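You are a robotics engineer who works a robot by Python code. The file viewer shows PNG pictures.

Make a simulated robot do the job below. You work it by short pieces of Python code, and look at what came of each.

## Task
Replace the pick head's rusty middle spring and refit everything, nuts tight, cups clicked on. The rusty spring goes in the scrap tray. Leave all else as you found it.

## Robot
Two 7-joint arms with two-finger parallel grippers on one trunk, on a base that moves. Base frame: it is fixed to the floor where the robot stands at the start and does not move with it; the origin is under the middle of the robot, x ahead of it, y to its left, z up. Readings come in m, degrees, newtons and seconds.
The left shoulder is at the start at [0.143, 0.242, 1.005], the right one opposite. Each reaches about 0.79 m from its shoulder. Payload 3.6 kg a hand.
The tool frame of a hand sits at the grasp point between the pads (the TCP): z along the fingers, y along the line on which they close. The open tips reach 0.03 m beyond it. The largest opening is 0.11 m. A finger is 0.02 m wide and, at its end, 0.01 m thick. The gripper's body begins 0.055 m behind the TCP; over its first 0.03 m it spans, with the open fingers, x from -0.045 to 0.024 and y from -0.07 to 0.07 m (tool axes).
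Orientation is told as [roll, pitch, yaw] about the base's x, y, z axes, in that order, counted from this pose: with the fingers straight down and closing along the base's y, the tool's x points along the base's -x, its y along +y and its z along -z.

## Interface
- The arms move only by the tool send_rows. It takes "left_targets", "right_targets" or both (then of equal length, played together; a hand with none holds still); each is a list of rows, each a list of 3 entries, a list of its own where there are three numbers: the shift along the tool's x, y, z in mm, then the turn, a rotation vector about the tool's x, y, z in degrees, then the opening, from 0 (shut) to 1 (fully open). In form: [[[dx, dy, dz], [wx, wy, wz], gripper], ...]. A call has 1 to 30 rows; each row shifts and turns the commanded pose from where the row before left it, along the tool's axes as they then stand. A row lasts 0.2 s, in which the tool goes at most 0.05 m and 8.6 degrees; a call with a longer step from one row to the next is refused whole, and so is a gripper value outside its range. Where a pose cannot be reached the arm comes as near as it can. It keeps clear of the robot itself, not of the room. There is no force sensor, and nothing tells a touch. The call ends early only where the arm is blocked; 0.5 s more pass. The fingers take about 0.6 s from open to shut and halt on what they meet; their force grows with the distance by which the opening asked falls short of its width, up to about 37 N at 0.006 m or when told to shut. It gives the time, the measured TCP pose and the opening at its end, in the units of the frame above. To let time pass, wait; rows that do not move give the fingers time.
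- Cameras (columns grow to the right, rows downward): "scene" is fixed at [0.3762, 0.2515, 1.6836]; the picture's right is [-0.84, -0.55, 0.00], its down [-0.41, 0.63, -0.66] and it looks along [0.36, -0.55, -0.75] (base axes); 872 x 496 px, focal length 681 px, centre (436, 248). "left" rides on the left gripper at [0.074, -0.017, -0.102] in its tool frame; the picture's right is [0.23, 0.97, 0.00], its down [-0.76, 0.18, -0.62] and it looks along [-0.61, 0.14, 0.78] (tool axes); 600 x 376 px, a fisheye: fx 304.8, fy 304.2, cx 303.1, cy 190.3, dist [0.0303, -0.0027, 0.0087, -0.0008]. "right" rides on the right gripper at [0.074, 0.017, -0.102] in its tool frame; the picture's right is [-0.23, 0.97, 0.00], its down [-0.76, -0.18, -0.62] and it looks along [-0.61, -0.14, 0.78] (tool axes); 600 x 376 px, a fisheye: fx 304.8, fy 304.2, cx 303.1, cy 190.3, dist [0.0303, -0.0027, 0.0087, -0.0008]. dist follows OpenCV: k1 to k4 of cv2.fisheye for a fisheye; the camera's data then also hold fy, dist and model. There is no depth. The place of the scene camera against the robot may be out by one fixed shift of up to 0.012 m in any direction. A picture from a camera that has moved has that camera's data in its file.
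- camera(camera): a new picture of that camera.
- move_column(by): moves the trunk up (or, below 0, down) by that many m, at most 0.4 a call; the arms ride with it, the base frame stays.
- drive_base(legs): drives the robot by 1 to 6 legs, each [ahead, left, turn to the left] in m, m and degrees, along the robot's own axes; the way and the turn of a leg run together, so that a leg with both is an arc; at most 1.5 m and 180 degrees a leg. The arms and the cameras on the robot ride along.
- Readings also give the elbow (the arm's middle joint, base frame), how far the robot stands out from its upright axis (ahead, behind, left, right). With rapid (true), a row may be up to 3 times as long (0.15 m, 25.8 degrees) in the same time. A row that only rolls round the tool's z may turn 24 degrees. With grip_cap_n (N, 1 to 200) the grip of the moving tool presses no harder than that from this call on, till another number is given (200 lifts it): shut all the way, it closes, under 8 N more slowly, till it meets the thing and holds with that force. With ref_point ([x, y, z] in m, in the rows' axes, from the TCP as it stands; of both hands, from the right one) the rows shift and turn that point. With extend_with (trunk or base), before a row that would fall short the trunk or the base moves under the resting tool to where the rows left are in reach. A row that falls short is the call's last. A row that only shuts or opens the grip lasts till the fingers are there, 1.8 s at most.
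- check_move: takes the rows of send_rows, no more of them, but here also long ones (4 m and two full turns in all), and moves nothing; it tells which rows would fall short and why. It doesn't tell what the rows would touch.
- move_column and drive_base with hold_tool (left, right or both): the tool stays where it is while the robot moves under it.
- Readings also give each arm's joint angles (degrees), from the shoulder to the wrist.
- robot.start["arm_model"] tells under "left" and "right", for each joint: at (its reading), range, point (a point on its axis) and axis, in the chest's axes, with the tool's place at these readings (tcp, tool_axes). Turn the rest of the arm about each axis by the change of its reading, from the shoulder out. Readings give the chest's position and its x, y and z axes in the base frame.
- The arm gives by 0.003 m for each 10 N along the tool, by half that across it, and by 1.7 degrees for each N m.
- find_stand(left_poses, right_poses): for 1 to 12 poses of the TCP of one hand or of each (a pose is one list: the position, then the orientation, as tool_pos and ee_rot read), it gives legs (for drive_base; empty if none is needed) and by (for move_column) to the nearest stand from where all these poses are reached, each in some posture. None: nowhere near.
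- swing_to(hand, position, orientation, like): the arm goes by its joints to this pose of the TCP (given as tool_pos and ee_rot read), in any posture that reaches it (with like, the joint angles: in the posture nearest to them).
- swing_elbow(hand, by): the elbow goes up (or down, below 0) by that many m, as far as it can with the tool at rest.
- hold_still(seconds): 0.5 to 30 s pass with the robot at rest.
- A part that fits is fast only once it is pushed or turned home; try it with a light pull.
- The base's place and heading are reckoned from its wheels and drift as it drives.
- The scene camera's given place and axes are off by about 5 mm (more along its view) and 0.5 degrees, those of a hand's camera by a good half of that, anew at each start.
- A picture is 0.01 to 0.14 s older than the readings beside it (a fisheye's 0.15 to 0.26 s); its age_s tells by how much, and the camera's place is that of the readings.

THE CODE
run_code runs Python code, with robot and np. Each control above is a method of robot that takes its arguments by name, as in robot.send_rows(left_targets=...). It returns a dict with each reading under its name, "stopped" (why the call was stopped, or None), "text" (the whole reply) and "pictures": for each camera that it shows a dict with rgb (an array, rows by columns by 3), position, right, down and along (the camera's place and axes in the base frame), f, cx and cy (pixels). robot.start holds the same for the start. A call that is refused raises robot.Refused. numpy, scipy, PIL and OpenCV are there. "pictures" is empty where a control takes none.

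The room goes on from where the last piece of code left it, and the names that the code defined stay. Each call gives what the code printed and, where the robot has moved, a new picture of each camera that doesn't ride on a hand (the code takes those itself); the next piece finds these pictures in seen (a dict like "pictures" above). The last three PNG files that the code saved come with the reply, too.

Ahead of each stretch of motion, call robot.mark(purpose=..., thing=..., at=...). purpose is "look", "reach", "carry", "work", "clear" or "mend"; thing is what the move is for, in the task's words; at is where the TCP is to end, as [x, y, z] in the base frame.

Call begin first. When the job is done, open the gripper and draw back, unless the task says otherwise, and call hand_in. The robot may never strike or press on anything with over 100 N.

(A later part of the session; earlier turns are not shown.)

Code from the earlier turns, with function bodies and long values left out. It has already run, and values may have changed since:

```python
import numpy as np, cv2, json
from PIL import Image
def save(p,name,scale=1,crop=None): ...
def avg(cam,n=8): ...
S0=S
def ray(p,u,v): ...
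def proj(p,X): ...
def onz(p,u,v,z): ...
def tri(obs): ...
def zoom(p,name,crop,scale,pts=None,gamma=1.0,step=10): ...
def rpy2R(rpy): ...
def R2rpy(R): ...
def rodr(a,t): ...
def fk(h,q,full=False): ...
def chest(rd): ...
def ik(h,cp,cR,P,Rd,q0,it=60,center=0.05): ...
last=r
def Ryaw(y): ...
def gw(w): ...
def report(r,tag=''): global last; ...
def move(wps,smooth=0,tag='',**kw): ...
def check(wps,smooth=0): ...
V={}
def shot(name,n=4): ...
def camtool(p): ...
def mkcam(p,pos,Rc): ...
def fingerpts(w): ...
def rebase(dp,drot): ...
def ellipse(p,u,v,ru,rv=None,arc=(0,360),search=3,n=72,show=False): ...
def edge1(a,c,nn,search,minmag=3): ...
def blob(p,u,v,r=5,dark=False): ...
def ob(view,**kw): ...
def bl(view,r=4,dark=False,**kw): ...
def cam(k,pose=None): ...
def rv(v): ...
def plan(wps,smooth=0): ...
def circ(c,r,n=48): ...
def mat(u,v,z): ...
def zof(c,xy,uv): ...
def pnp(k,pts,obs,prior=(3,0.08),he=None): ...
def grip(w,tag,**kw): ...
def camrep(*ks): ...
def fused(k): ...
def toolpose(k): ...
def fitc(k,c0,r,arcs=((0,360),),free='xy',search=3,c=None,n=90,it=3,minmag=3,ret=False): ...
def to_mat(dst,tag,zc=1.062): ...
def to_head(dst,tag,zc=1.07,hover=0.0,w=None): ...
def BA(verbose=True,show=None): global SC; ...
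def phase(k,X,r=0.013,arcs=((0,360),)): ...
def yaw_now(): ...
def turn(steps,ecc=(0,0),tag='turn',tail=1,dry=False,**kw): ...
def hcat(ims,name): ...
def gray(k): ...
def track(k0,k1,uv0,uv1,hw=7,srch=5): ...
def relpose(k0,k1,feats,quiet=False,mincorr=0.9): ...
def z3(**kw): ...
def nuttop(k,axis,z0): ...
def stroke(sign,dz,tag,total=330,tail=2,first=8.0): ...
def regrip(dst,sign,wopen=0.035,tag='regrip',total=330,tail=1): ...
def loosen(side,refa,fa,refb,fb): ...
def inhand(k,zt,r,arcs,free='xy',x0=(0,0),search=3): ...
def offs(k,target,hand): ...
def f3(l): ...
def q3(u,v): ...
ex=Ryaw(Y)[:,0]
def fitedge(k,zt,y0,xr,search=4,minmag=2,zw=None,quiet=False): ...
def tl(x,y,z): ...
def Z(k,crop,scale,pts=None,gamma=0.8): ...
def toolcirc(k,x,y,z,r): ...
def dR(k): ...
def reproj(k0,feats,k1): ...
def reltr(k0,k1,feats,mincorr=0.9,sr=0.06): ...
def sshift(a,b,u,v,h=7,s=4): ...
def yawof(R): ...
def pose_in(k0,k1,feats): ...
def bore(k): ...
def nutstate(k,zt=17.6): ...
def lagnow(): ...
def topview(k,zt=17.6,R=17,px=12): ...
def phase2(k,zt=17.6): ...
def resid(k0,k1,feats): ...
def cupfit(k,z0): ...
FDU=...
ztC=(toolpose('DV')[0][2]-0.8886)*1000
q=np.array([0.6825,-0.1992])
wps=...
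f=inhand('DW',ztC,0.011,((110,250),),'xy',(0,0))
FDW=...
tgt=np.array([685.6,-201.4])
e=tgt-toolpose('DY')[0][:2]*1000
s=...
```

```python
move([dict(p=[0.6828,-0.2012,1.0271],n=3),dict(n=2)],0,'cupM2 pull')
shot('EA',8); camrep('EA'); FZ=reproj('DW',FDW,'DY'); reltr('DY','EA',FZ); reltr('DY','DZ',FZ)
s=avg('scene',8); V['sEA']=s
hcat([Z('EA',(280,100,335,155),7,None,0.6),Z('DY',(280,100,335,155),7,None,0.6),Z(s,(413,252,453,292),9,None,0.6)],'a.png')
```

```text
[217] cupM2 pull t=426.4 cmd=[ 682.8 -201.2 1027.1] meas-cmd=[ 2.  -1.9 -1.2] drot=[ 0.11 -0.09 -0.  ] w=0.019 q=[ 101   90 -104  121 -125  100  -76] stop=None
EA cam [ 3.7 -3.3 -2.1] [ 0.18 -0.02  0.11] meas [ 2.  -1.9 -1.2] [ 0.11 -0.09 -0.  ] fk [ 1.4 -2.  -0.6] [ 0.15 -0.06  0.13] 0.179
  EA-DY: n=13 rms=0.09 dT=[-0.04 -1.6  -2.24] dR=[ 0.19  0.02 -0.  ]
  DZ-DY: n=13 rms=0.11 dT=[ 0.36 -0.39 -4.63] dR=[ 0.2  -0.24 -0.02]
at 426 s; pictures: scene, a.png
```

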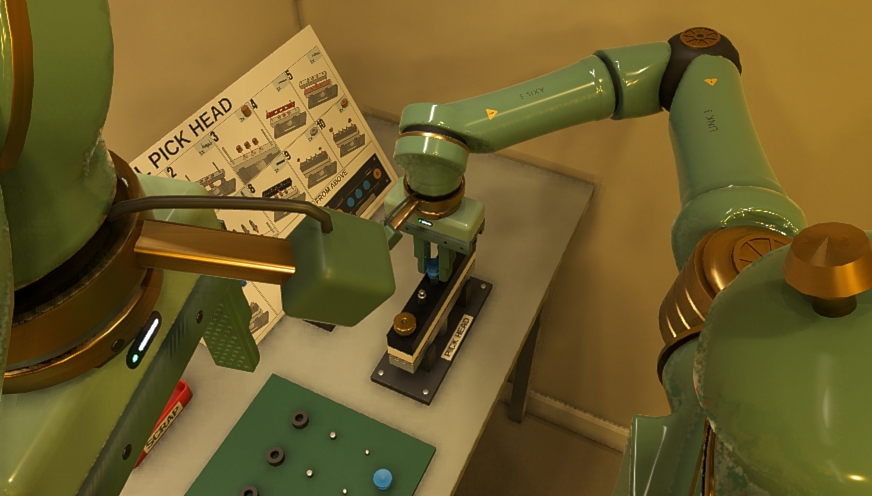

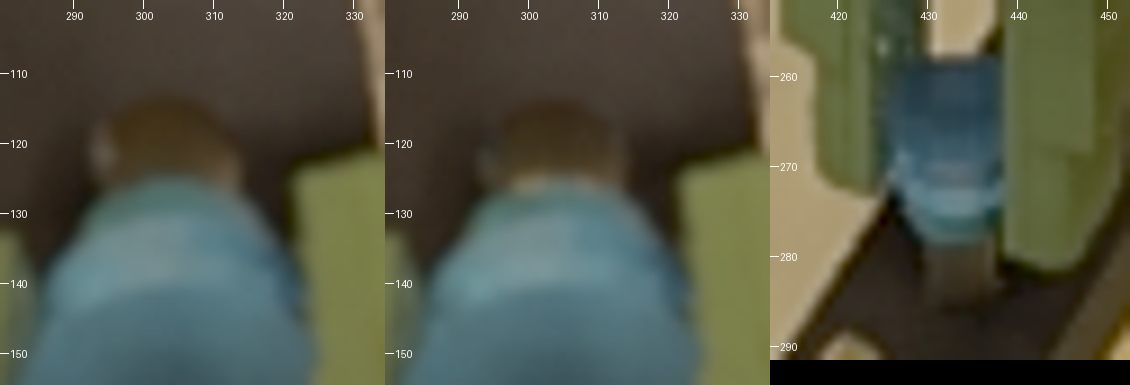

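```python
robot.mark(purpose='clear',thing='middle cup',at=[0.685,-0.201,1.055])
move([dict(p=[0.6827,-0.2008,1.0240],n=1),dict(w=0.036,n=1),dict(n=1)],0,'cupM2 release')
shot('EB',8)
robot.mark(purpose='reach',thing='left cup',at=[0.6128,0.0256,0.9012])
p=np.array([0.6106,0.0258,0.9022])
wps=[dict(d=[0,0,0.028],n=1),dict(p=[0.676,-0.172,1.063],n=1),dict(p=[0.638,-0.035,1.04],v=44),dict(p=p+[0.002,-0.004,0.075],n=2),dict(p=p+[0,0,0.04],n=1),dict(p=p+[0,0,0.021],n=1),dict(n=2)]
move(wps,1,'cupL2 hover')
shot('EC',8); camrep('EC')
f=fitc('EC',[0.6128,0.0256,0.8886],0.011,((60,300),),'xy',search=5)
Z('EC',(200,0,600,260),3,f['uv'],0.7).save('b.png')
s=avg('scene',8); V['sEC']=s
hcat([Z(s_,(400,225,475,305),7,None,0.7) for s_ in [s,S0]],'a.png')
```

```text
[218] cupM2 release t=427.3 cmd=[ 682.7 -200.8 1024. ] meas-cmd=[ 2.4 -2.2 -0.7] drot=[ 0.11 -0.09 -0.  ] w=0.0364 q=[ 101   90 -104  121 -125   99  -76] stop=None
[219] cupL2 hover t=430.0 cmd=[610.6  25.8 923.2] meas-cmd=[-0.9 -0.6 -2. ] drot=[ 0. -0. -0.] w=0.0364 q=[  83   48 -107  124 -137   87  -22] stop=None
EC cam [ 1.4 -0.3 -3.2] [-0.12 -0.23  0.08] meas [-0.9 -0.6 -2. ] [ 0. -0. -0.] fk [ 0.1 -0.3 -1.6] [-0.09 -0.19  0.15] 0.179
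  EC circle W=[612.4  24.5 888.6] r=11.00 tool=[-1.56  1.74 32.12] n=60/60 mad=0.13
at 430 s; pictures: scene, b.png, a.png
```

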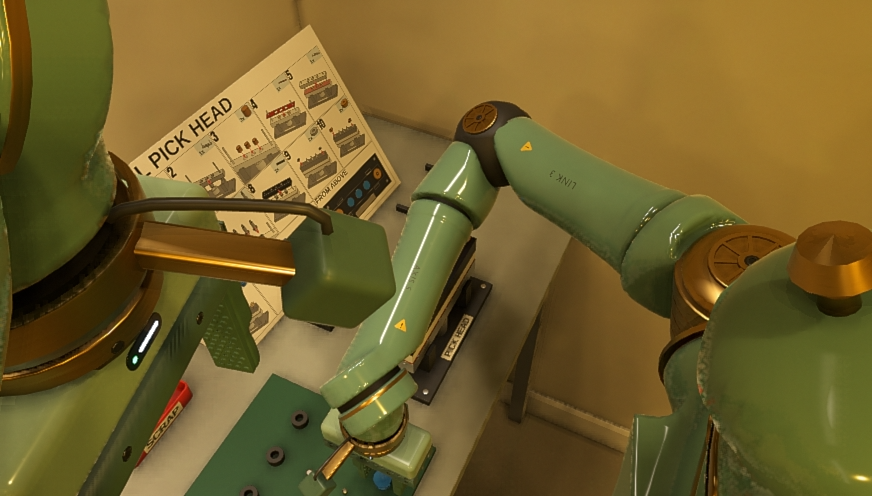

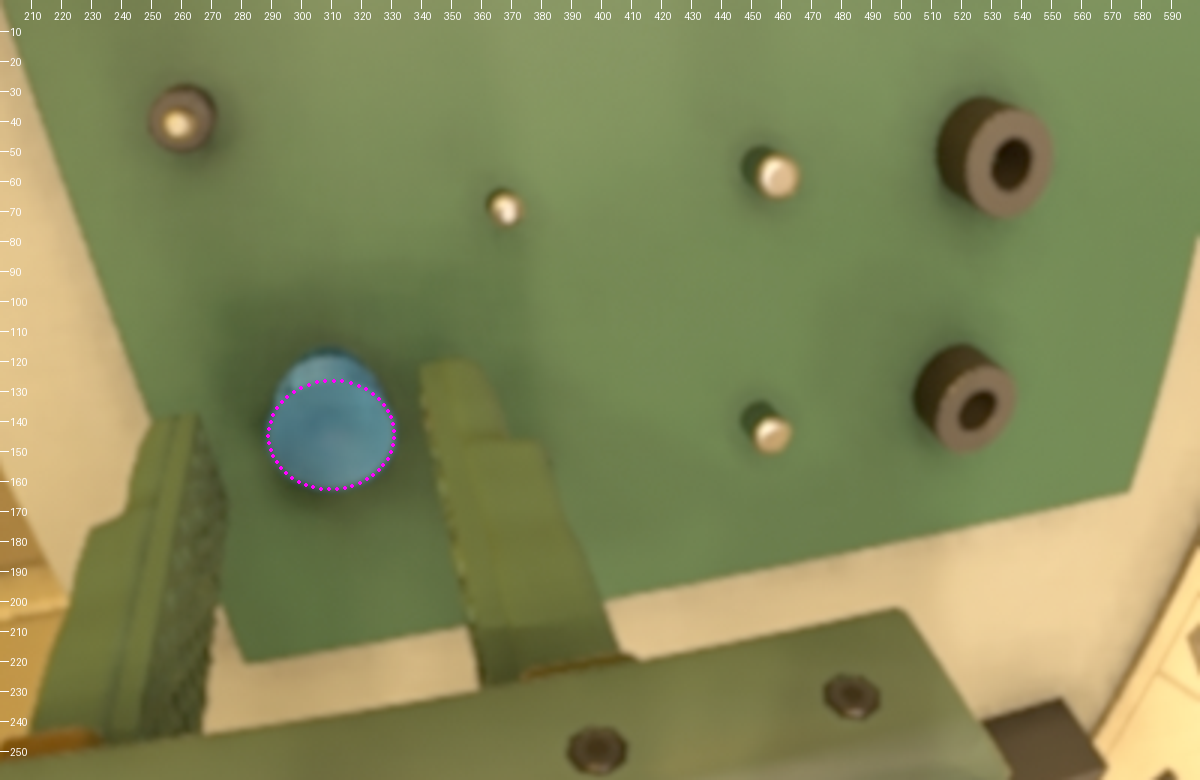

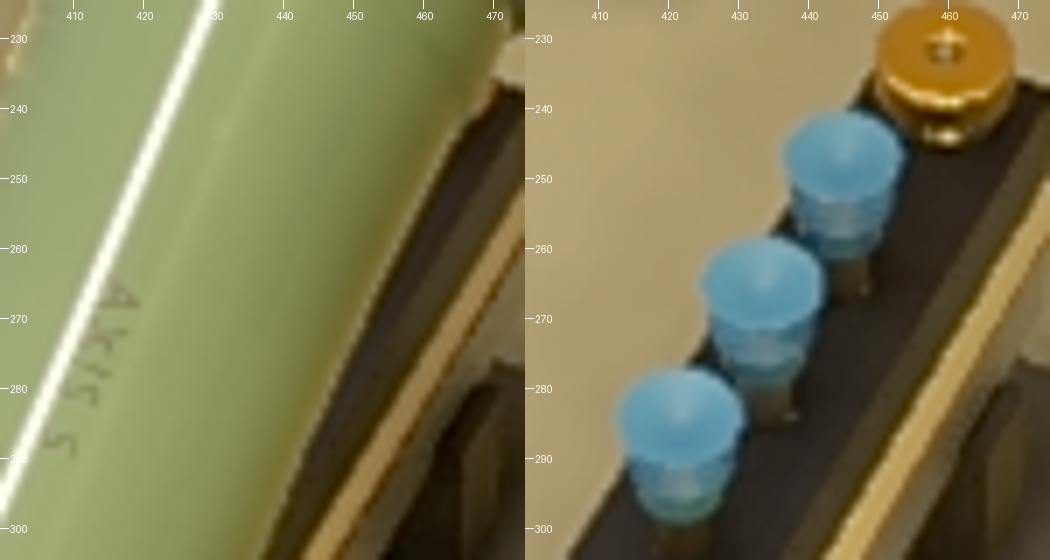

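```python
FEC=[(259,41,.879),(368,69,.873),(459,58,.8755),(456,144,.8755),(535,54,.8785),(524,135,.8785),(576,163,.866),(281,220,.866),(228,80,.866),(470,185,.866)]
move([dict(p=[0.6120,0.0249,0.9030],n=3),dict(n=1)],0,'cupL2 pre')
grip(0.010,'cupL2 grip')
shot('ED',6); relpose('EC','ED',FEC); camrep('ED')
ztC=(toolpose('ED')[0][2]-0.8886)*1000; print(ztC)
fL=inhand('ED',ztC,0.011,((110,250),),'xy',(0,0))
robot.mark(purpose='carry',thing='left cup',at=[0.681,-0.166,1.023])
q=np.array([0.6785,-0.1672])-fL['tool'][0]/1000*ex[:2]
wps=[dict(d=[0,0,0.02],n=1),dict(d=[0,0,0.04],n=1),dict(p=[0.630,-0.015,1.035],v=42),dict(p=[0.664,-0.11,1.062],v=42),dict(p=np.r_[q,1.056],v=30),dict(p=np.r_[q,1.043],n=2),dict(n=3)]
move(wps,1,'cupL2 over')
shot('EE',8); camrep('EE')
cupfit('EE',12); cupfit('ED',12)
s=fitc('EE',[0.6809,-0.1657,0.9905],0.005,((-100,100),),'xy',search=4)
hcat([Z('EE',(270,85,345,195),6,s['uv'],0.7),Z('DO',(270,85,345,195),6,None,0.7)],'a.png')
Z('EE',(0,0,600,376),2,None,0.7).save('b.png')
```

```text
[220] cupL2 pre t=431.1 cmd=[612.   24.9 903. ] meas-cmd=[ 2.4 -1.1 -2.4] drot=[ 0.01 -0.1  -0.  ] w=0.0364 q=[  81   47 -108  121 -139   85  -22] stop=None
[221] cupL2 grip t=431.9 cmd=[612.   24.9 903. ] meas-cmd=[ 1.6 -0.8 -3.1] drot=[ 0.01 -0.1  -0.  ] w=0.0193 q=[  81   47 -108  121 -139   85  -22] stop=None
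   shift in tool axes mm [ 0.4  -0.76  0.7 ] cam [ 0.51 -1.65 -0.5 ]
  ED vs EC: n=7/10 rms=0.07 T=[614.34  24.08 900.76] T-cmd=[ 2.34 -0.82 -2.24] sd=[0.07 0.07 0.14]
ED cam [ 2.7 -0.7 -1.8] [-0.03 -0.24 -0.03] meas [ 1.6 -0.8 -3.1] [ 0.01 -0.1  -0.  ] fk [ 2.  -0.4 -1.4] [-0.07 -0.24  0.02] 0.195
12.15566421895975
  ED circle W=[614.2  24.4 888.6] r=11.00 tool=[ 0.29 -0.13 12.16] n=34/35 mad=0.14
[222] cupL2 over t=435.1 cmd=[ 678.5 -167.5 1043. ] meas-cmd=[ 2.9 -1.7 -0.3] drot=[ 0.01 -0.1  -0.  ] w=0.0193 q=[ 103   86 -104  124 -125  102  -70] stop=None
EE cam [ 3.1 -1.4 -0.7] [-0.06 -0.14 -0.01] meas [ 2.9 -1.7 -0.3] [ 0.01 -0.1  -0.  ] fk [ 3.  -0.7  0.3] [-0.09 -0.23  0.11] 0.178
  EE circle W=[ 680.8 -168.2 1030.6] r=11.06 tool=[ 0.36 -0.16 12.  ] n=41/50 mad=0.16
  EE circle W=[ 680.8 -167.7 1009.6] r=7.50 tool=[ 0.88 -0.16 33.  ] n=23/30 mad=0.11
  ED circle W=[614.1  24.4 888.8] r=11.00 tool=[ 0.36 -0.19 12.  ] n=44/50 mad=0.11
  ED circle W=[613.4  22.4 867.8] r=7.50 tool=[-1.57 -1.29 33.  ] n=30/30 mad=0.44
  EE circle W=[ 680.  -165.8  990.5] r=5.00 tool=[ 2.86 -0.81 52.08] n=50/50 mad=0.10
at 435 s; pictures: scene, a.png, b.png
```

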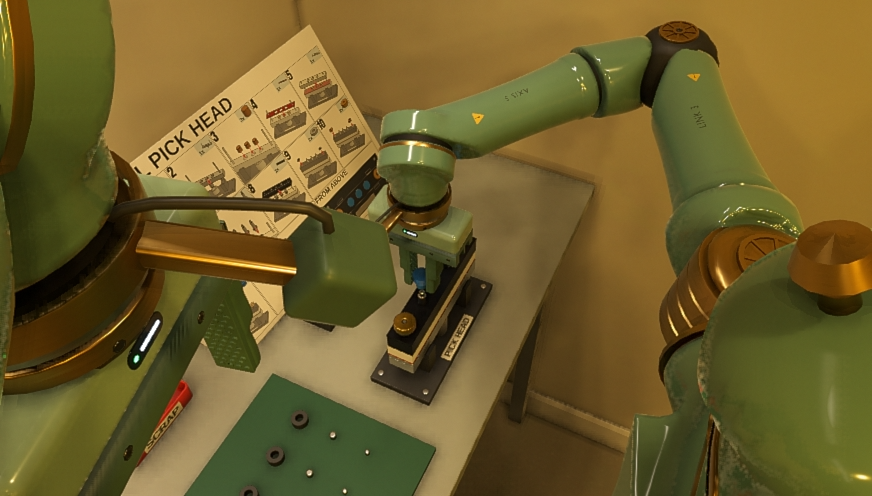

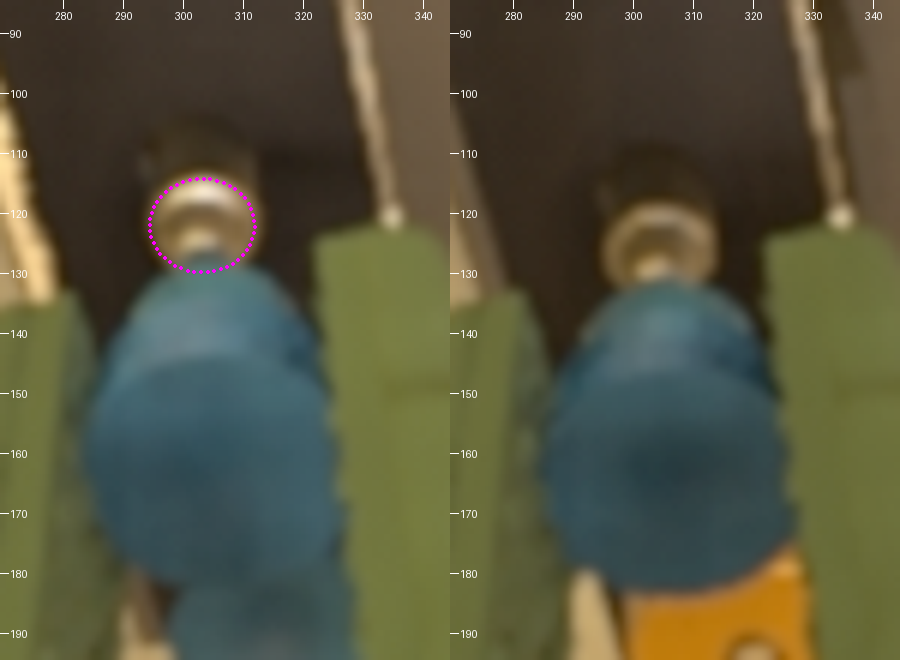

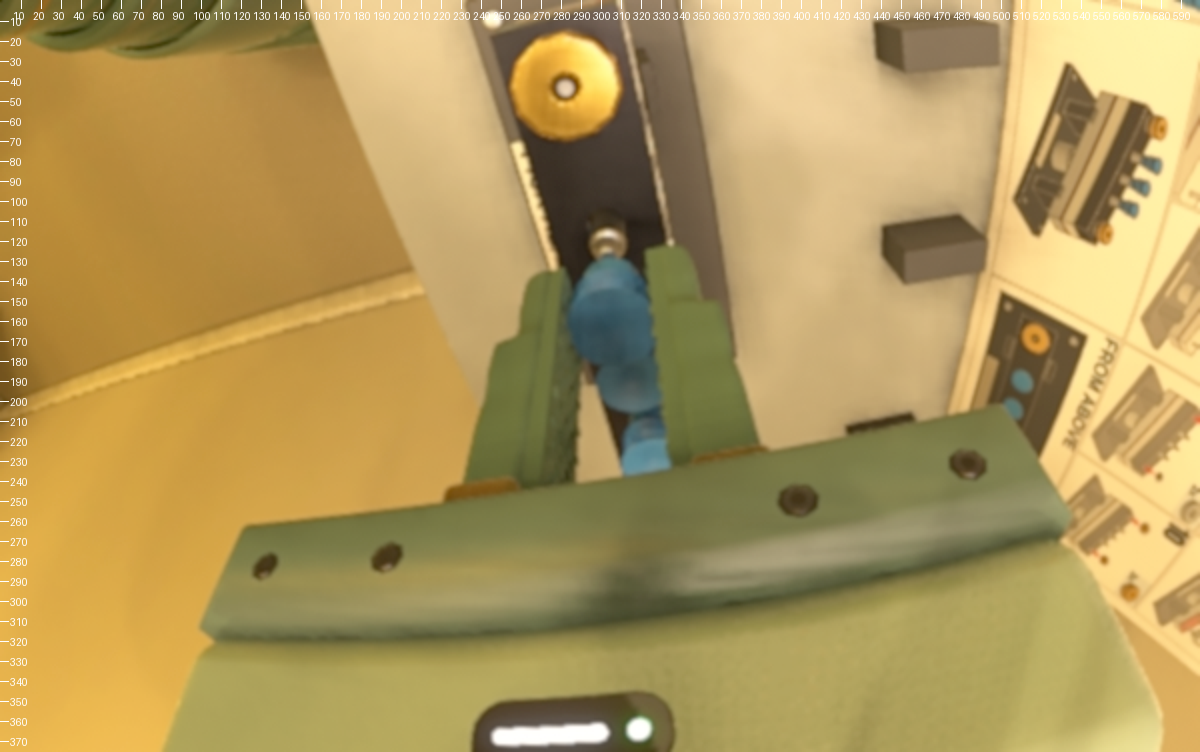

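```python
FEE=[(282,43,0.9938),(442,114,.892),(453,140,.866),(479,108,.892),(439,24,.88),(453,34,.866),(517,168,.90),(501,147,.89),(542,167,.915),(347,50,.871),(257,72,.872),(517,115,.885),(534,33,.90),(185,70,.8645)]
tgt=np.array([680.7,-167.8]); print(toolpose('EE')[0]*1000)
move([dict(p=[0.6782,-0.1667,1.0330],n=3),dict(n=2)],0,'cupL2 align')
shot('EF',8); relpose('EE','EF',FEE)
e=tgt-toolpose('EF')[0][:2]*1000; print('target - hand',e.round(2))
hcat([Z('EF',(270,95,345,195),6,None,0.7),Z('DP',(270,95,345,195),6,None,0.7)],'a.png')
```

```text
[ 681.0088 -168.5189 1042.5795]
[223] cupL2 align t=436.2 cmd=[ 678.2 -166.7 1033. ] meas-cmd=[ 1.9  0.5 -0.9] drot=[ 0. -0. -0.] w=0.0193 q=[ 102   85 -104  124 -125  100  -69] stop=None
  EF vs EE: n=14/14 rms=0.26 T=[ 679.89 -166.9  1032.37] T-cmd=[ 1.69 -0.2  -0.63] sd=[0.1  0.1  0.19]
target - hand [ 0.81 -0.9 ]
at 436 s; pictures: scene, a.png
```

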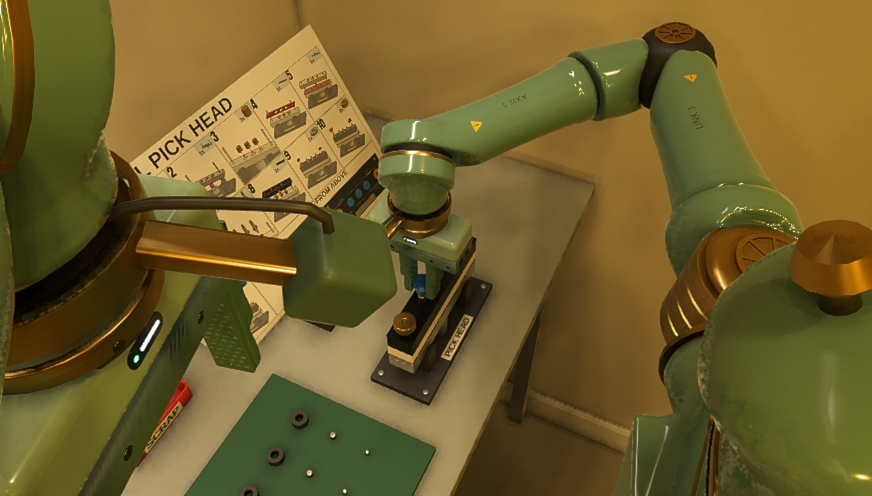

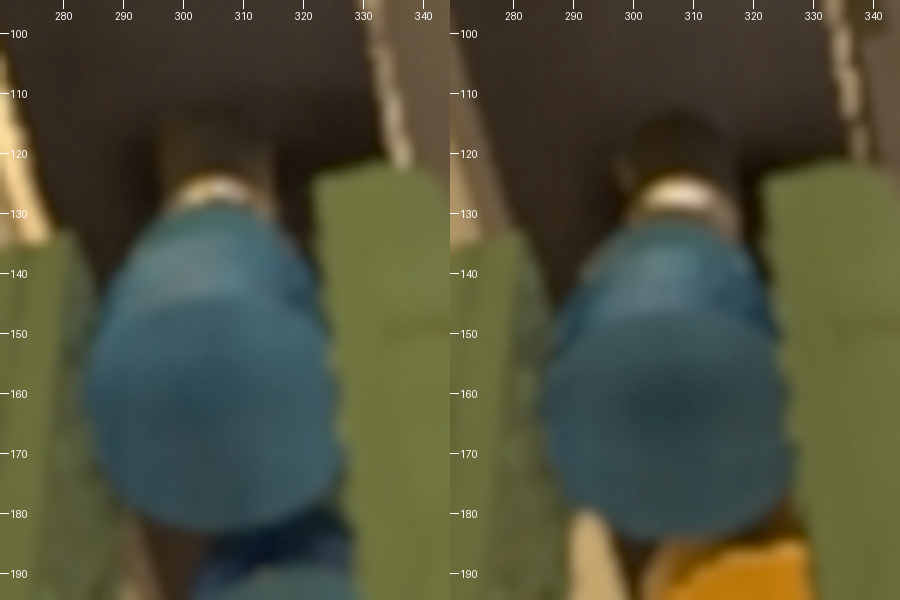

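```python
r=move([dict(p=[0.6788,-0.1674,1.0326],n=1),dict(p=[0.6788,-0.1674,1.0272],n=3),dict(n=2)],0,'cupL2 on')
shot('EG',6); relpose('EE','EG',FEE); camrep('EG')
e=tgt-toolpose('EG')[0][:2]*1000; print('target - hand',e.round(2))
if fused('EG')[0][2]<1.0284 and toolpose('EG')[0][2]<1.0288:
    robot.mark(purpose='work',thing='left cup',at=[0.681,-0.1678,1.023])
    move([dict(p=[0.6788+e[0]/2000,-0.1676+e[1]/2000,1.0172],n=4),dict(n=2)],0,'cupL2 press')
    shot('EH',8); camrep('EH'); FZ=reproj('EE',FEE,'EG'); dzp=reltr('EG','EH',FZ)
    s=avg('scene',8); V['sEH']=s
    hcat([Z('EG',(270,95,345,195),5,None,0.7),Z('EH',(270,95,345,195),5,None,0.7),Z(s,(395,255,455,325),8,None,0.7)],'a.png')
```

```text
[224] cupL2 on t=437.7 cmd=[ 678.8 -167.4 1027.2] meas-cmd=[ 3.3 -1.6 -0.1] drot=[ 0.01 -0.1  -0.  ] w=0.0193 q=[ 101   85 -104  123 -125   99  -69] stop=None
  EG vs EE: n=14/14 rms=0.47 T=[ 681.02 -168.47 1026.48] T-cmd=[ 2.22 -1.07 -0.72] sd=[0.1  0.09 0.19]
EG cam [ 2.8 -1.1 -0.6] [ 0.07 -0.2  -0.03] meas [ 3.3 -1.6 -0.1] [ 0.01 -0.1  -0.  ] fk [ 2.7 -1.6  0.3] [-0.1  -0.25 -0.06] 0.178
target - hand [-0.32  0.67]
[225] cupL2 press t=439.0 cmd=[ 678.6 -167.3 1017.2] meas-cmd=[0.9 0.9 6.3] drot=[-0.07 -0.21  0.1 ] w=0.0193 q=[ 100   85 -105  123 -125   98  -68] stop=None
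EH cam [ 3.5 -0.5  6.5] [ 0.16 -0.35  0.03] meas [0.9 0.9 6.3] [-0.07 -0.21  0.1 ] fk [1.6 0.4 5.4] [ 0.05 -0.32 -0.07] 0.177
  EH-EG: n=14 rms=0.11 dT=[-0.8   1.12 -2.99] dR=[ 0.1  -0.16 -0.01]
at 439 s; pictures: scene, a.png
```

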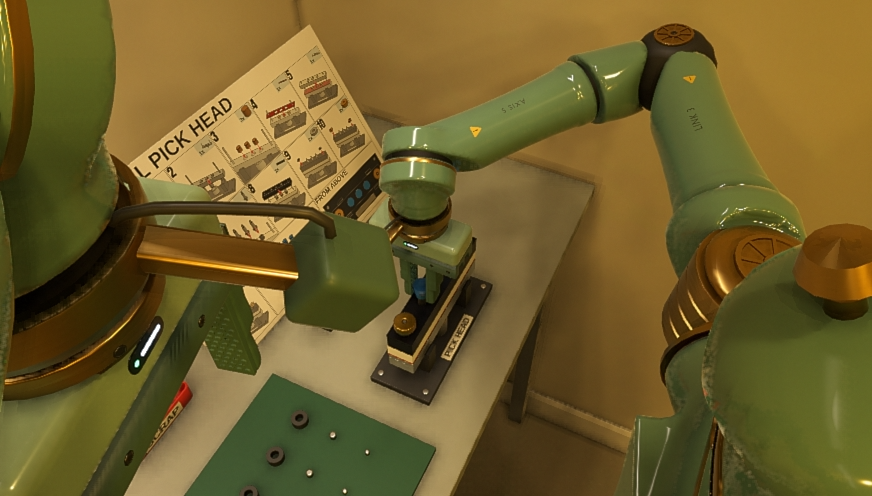

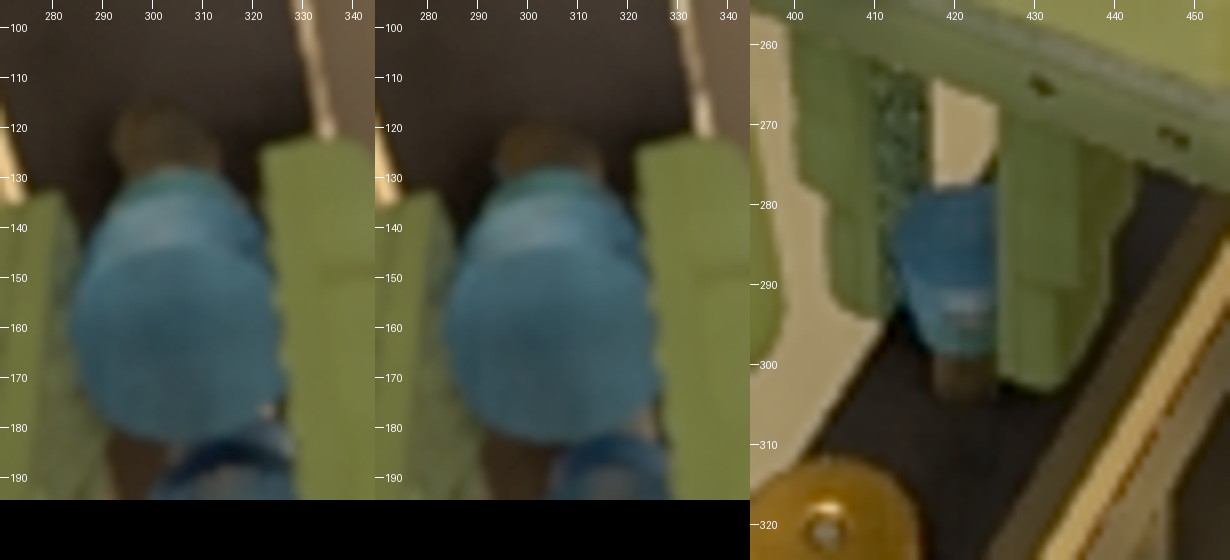

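```python
move([dict(p=[0.6786,-0.1672,1.0272],n=3),dict(n=2)],0,'cupL2 pull')
shot('EI',8); camrep('EI'); reltr('EG','EI',FZ)
s=avg('scene',8); V['sEI']=s
hcat([Z('EI',(280,100,335,155),7,None,0.6),Z('EG',(280,100,335,155),7,None,0.6),Z(s,(402,270,442,310),9,None,0.6)],'a.png')
```

```text
[226] cupL2 pull t=440.1 cmd=[ 678.6 -167.2 1027.2] meas-cmd=[ 2.6 -0.6 -1.2] drot=[ 0.11 -0.09 -0.  ] w=0.0193 q=[ 100   85 -104  123 -125   99  -68] stop=None
EI cam [ 5.  -1.7 -2.3] [-0.05 -0.07  0.04] meas [ 2.6 -0.6 -1.2] [ 0.11 -0.09 -0.  ] fk [ 2.  -0.3 -1.2] [-0.02  0.06 -0.08] 0.177
  EI-EG: n=14 rms=0.06 dT=[-0.46  0.39 -1.21] dR=[0.11 0.19 0.06]
at 440 s; pictures: scene, a.png
```

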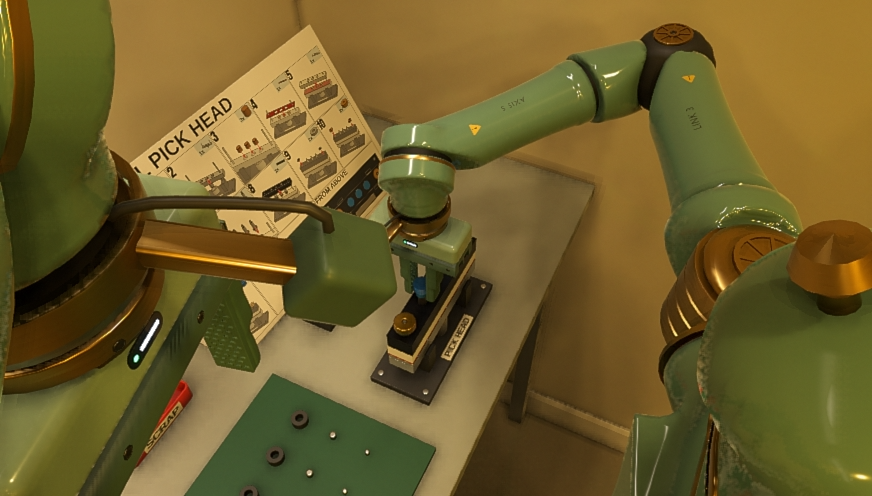

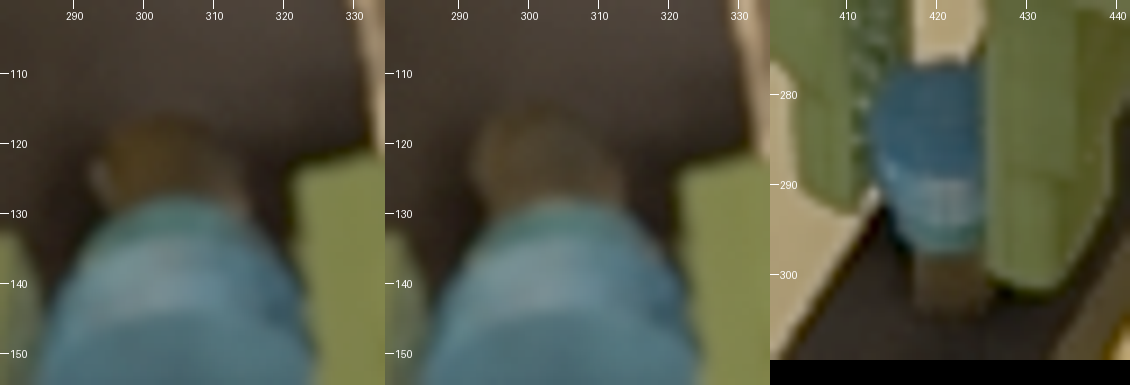

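```python
robot.mark(purpose='clear',thing='left cup',at=[0.62,-0.24,1.21])
move([dict(p=[0.6786,-0.1672,1.0238],n=1),dict(w=0.036,n=1),dict(n=1)],0,'cupL2 release')
shot('EJ',8)
wps=[dict(d=[0,0,0.03],n=1),dict(d=[0,0,0.04],n=1),dict(p=[0.665,-0.19,1.16],w=0.11,v=40),dict(p=[0.64,-0.24,1.22],v=40),dict(n=2)]
check(wps,1)
move(wps,1,'draw back')
shot('EK',8)
s=avg('scene',8); V['sEK']=s
hcat([Z(s_,(365,215,500,410),5,None,0.7) for s_ in [s,S0]],'a.png')
Z('EK',(0,0,600,376),2,None,0.7).save('b.png')
L=avg('left',6); Z(L,(0,0,600,376),2,None,0.7).save('c.png')
```

```text
[227] cupL2 release t=441.0 cmd=[ 678.6 -167.2 1023.8] meas-cmd=[ 2.8 -0.9 -0.4] drot=[ 0.11 -0.09 -0.  ] w=0.0363 q=[ 100   85 -104  123 -125   98  -68] stop=None
10 every row is in reach
[228] draw back t=443.1 cmd=[ 640. -240. 1220.] meas-cmd=[0.8 0.7 0.4] drot=[ 0.25 -0.37 -0.1 ] w=0.1099 q=[ 115   94  -78  121 -146  162 -118] stop=None
at 443 s; pictures: scene, a.png, b.png, c.png
```

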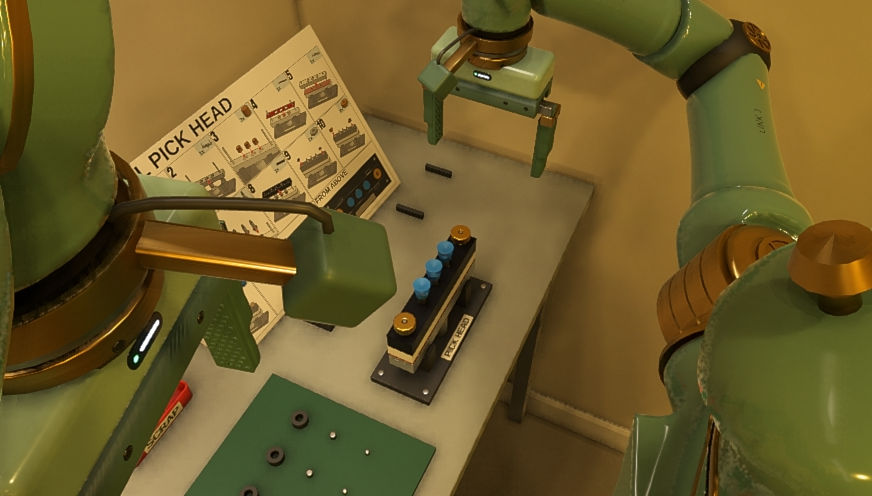

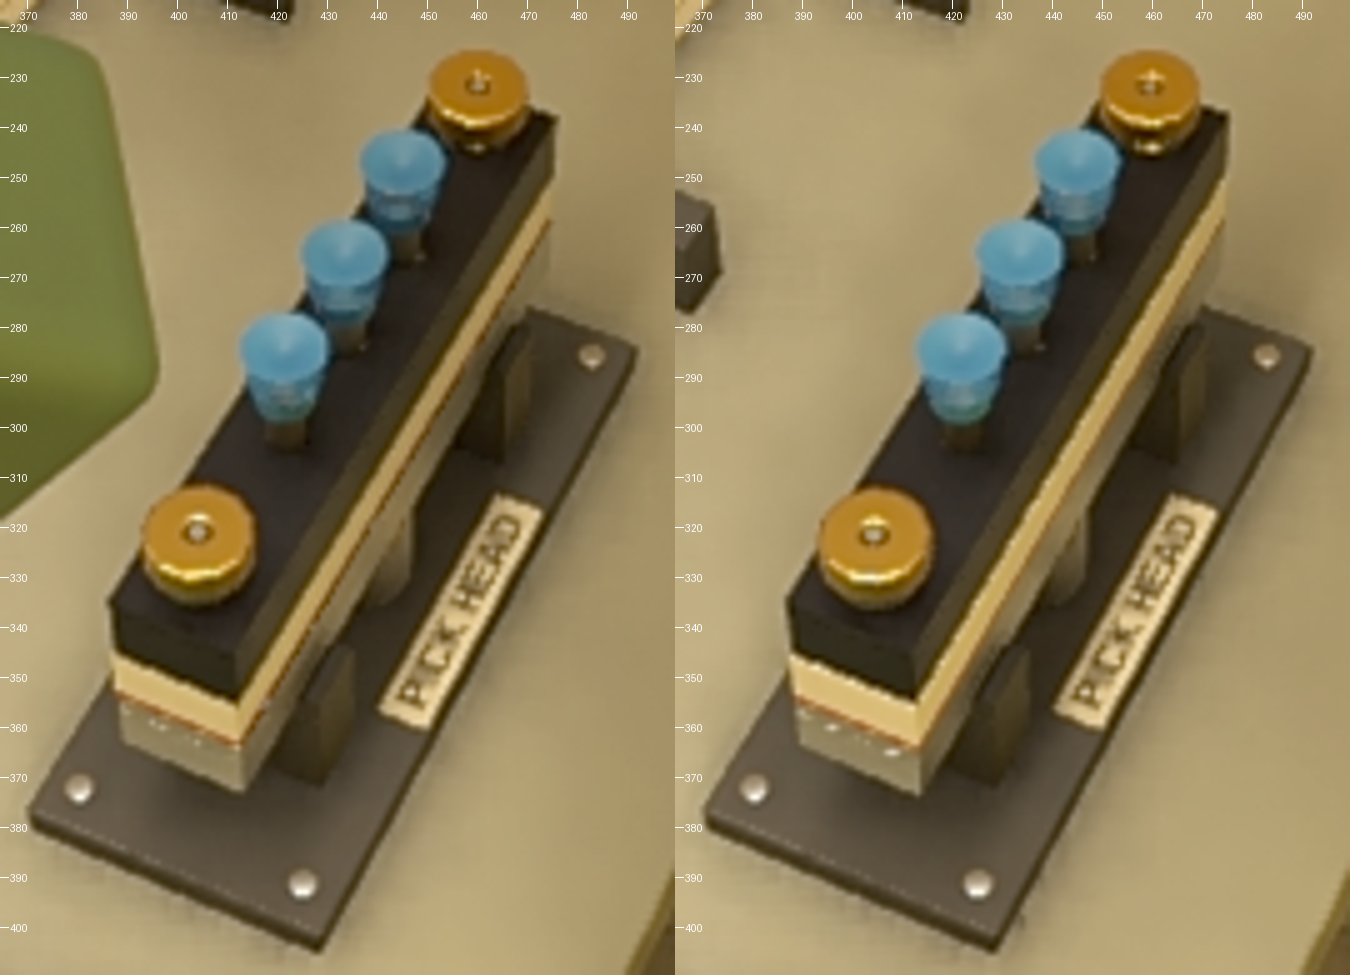

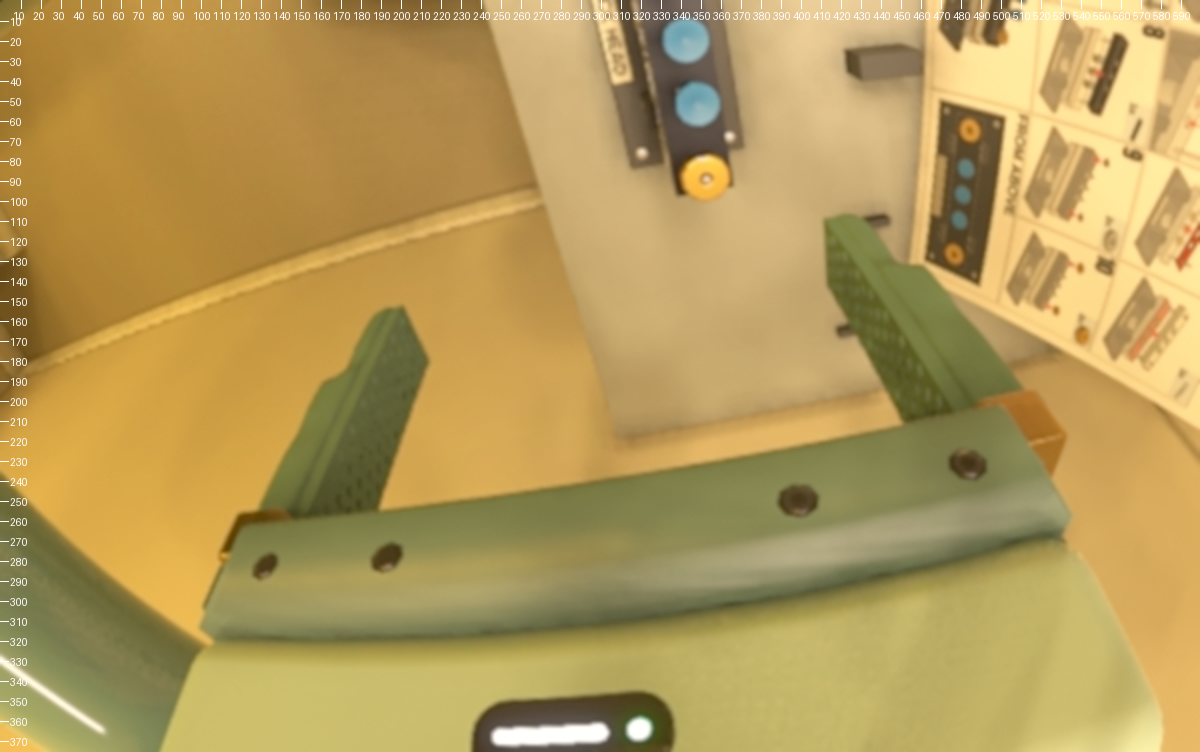

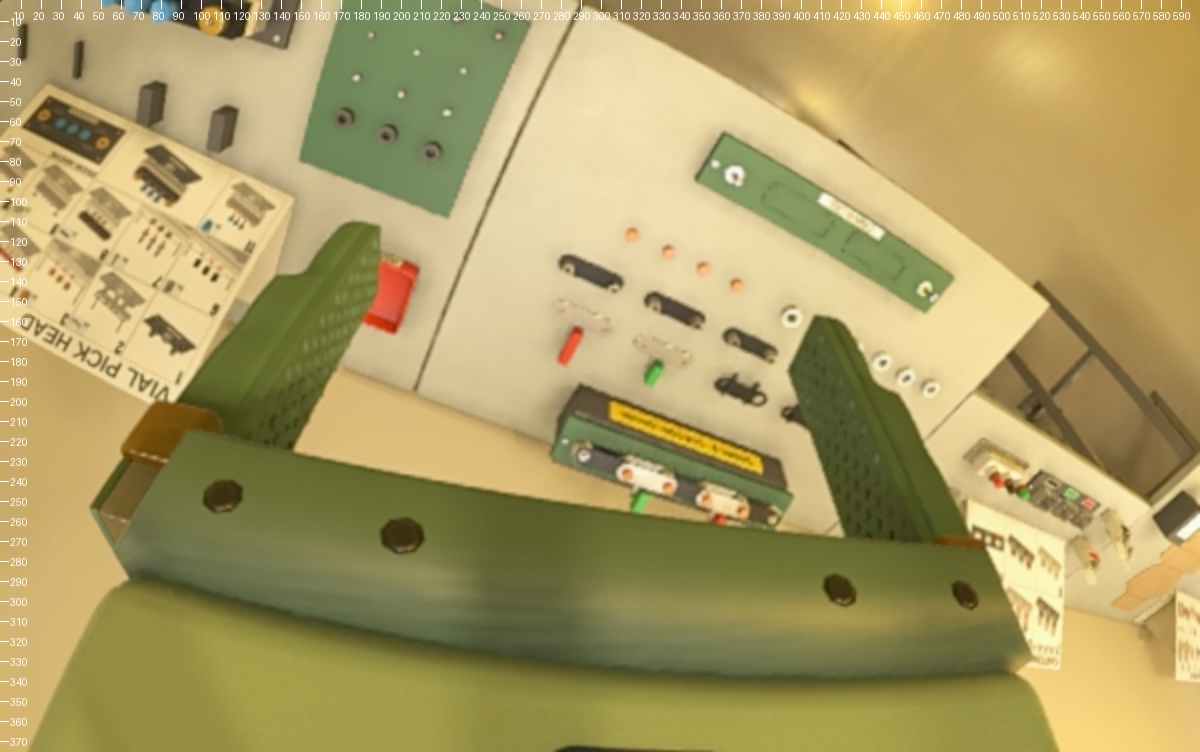

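```python
X=np.array([[0.9263,0.109,0.88]])
print('scene',proj(SC,X))
for k in list(V.keys()):
    p_=V[k]
    if 'log' in p_ and p_['log']>=V['AF']['log']:
        uv=proj(cam(k),X)[0]
        if 0<uv[0]<600 and 0<uv[1]<376: print(k,uv.round(),end='; ')
print()
hcat([Z('AG2',(220,60,400,220),3,None,0.7),Z(V['sEK'],(110,350,230,480),4,None,0.7),Z(L,(160,110,220,175),7,None,0.7)],'a.png')
a=V['sEK']['rgb'].astype(int); b=S0['rgb'].astype(int)
Image.fromarray(np.concatenate([V['sEK']['rgb'],S0['rgb']],0)).save('b.png')
print([ (nm,sshift(S0,V['sEK'],u,v)) for nm,(u,v) in dict(nutL=(404,322),nutR=(460,233),cupL=(421,286),cupM=(433,267),cupR=(445,248),stand=(426,391),card=(320,90),blk1=(438,170),blk2=(410,211)).items()])
print(last['left_gripper_width'],last['right_gripper_width'])
```

```text
scene [[149.0429 406.5677]]
AF [266. 113.]; AG [282. 144.]; AG2 [274. 105.]; BZ [428. 271.]; CA [428. 272.]; CB [430. 277.]; CC [430. 278.]; CD [317. 304.]; CE [429. 280.]; CF [316. 306.]; CG [428. 280.]; CH [314. 306.]; CI [429. 280.]; CJ [316. 307.]; CK [429. 281.]; CW [515. 273.]; CY [514. 275.]; CZ [516. 274.]; DA [515. 274.]; 
[('nutL', (array([-0.25, -0.75]), 0.934)), ('nutR', (array([ 0.5  , -0.125]), 0.876)), ('cupL', (array([-0.5  , -0.125]), 0.979)), ('cupM', (array([0.   , 0.125]), 0.977)), ('cupR', (array([ 0.125, -0.125]), 0.978)), ('stand', (array([0., 0.]), 0.999)), ('card', (array([0., 0.]), 0.998)), ('blk1', (array([0.   , 0.125]), 0.995)), ('blk2', (array([0., 0.]), 0.997))]
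0.11 0.1099
at 443 s; pictures: a.png, b.png
```

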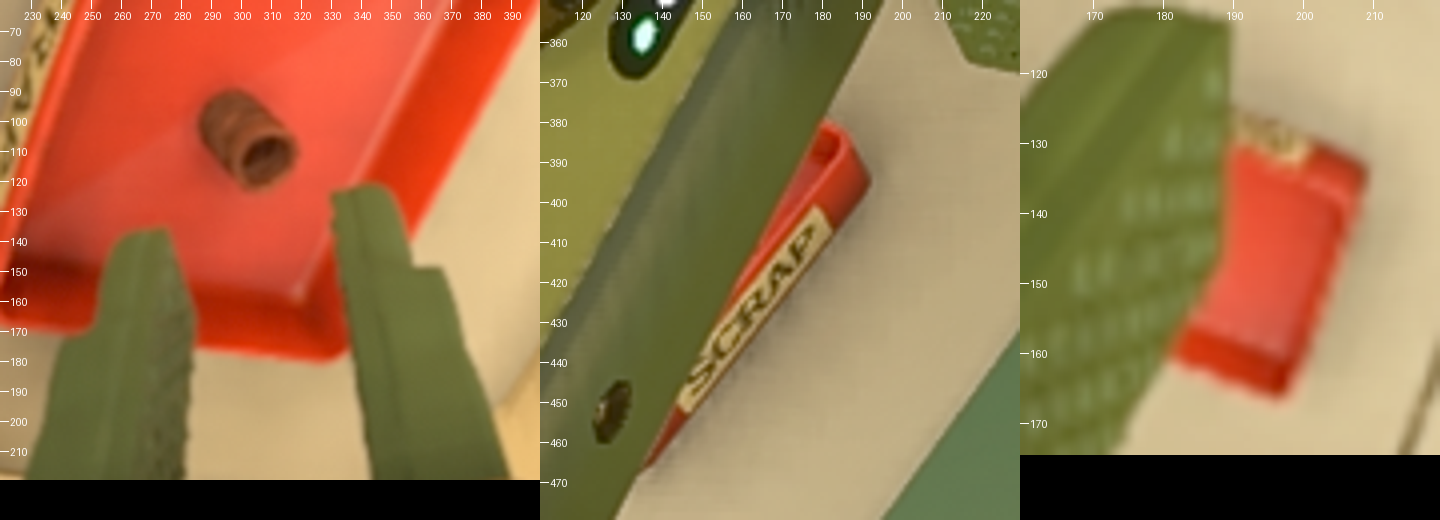

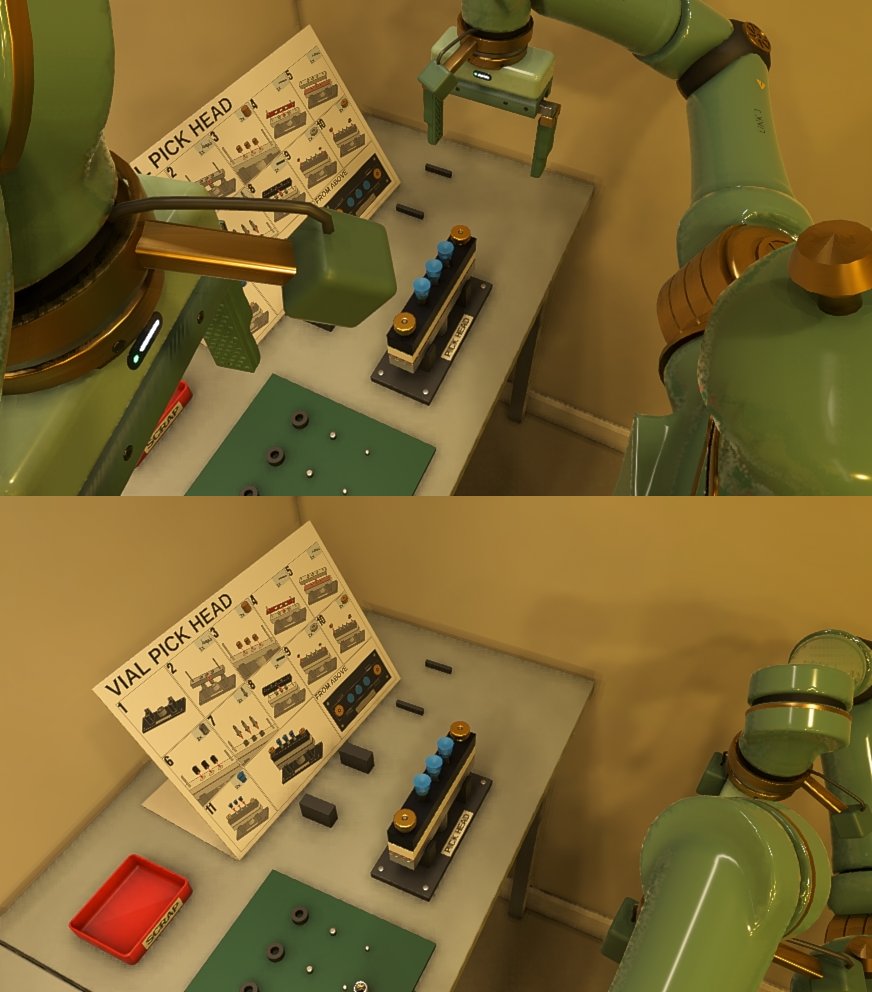

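Request:
hand_in()

```text
Handed in.
```

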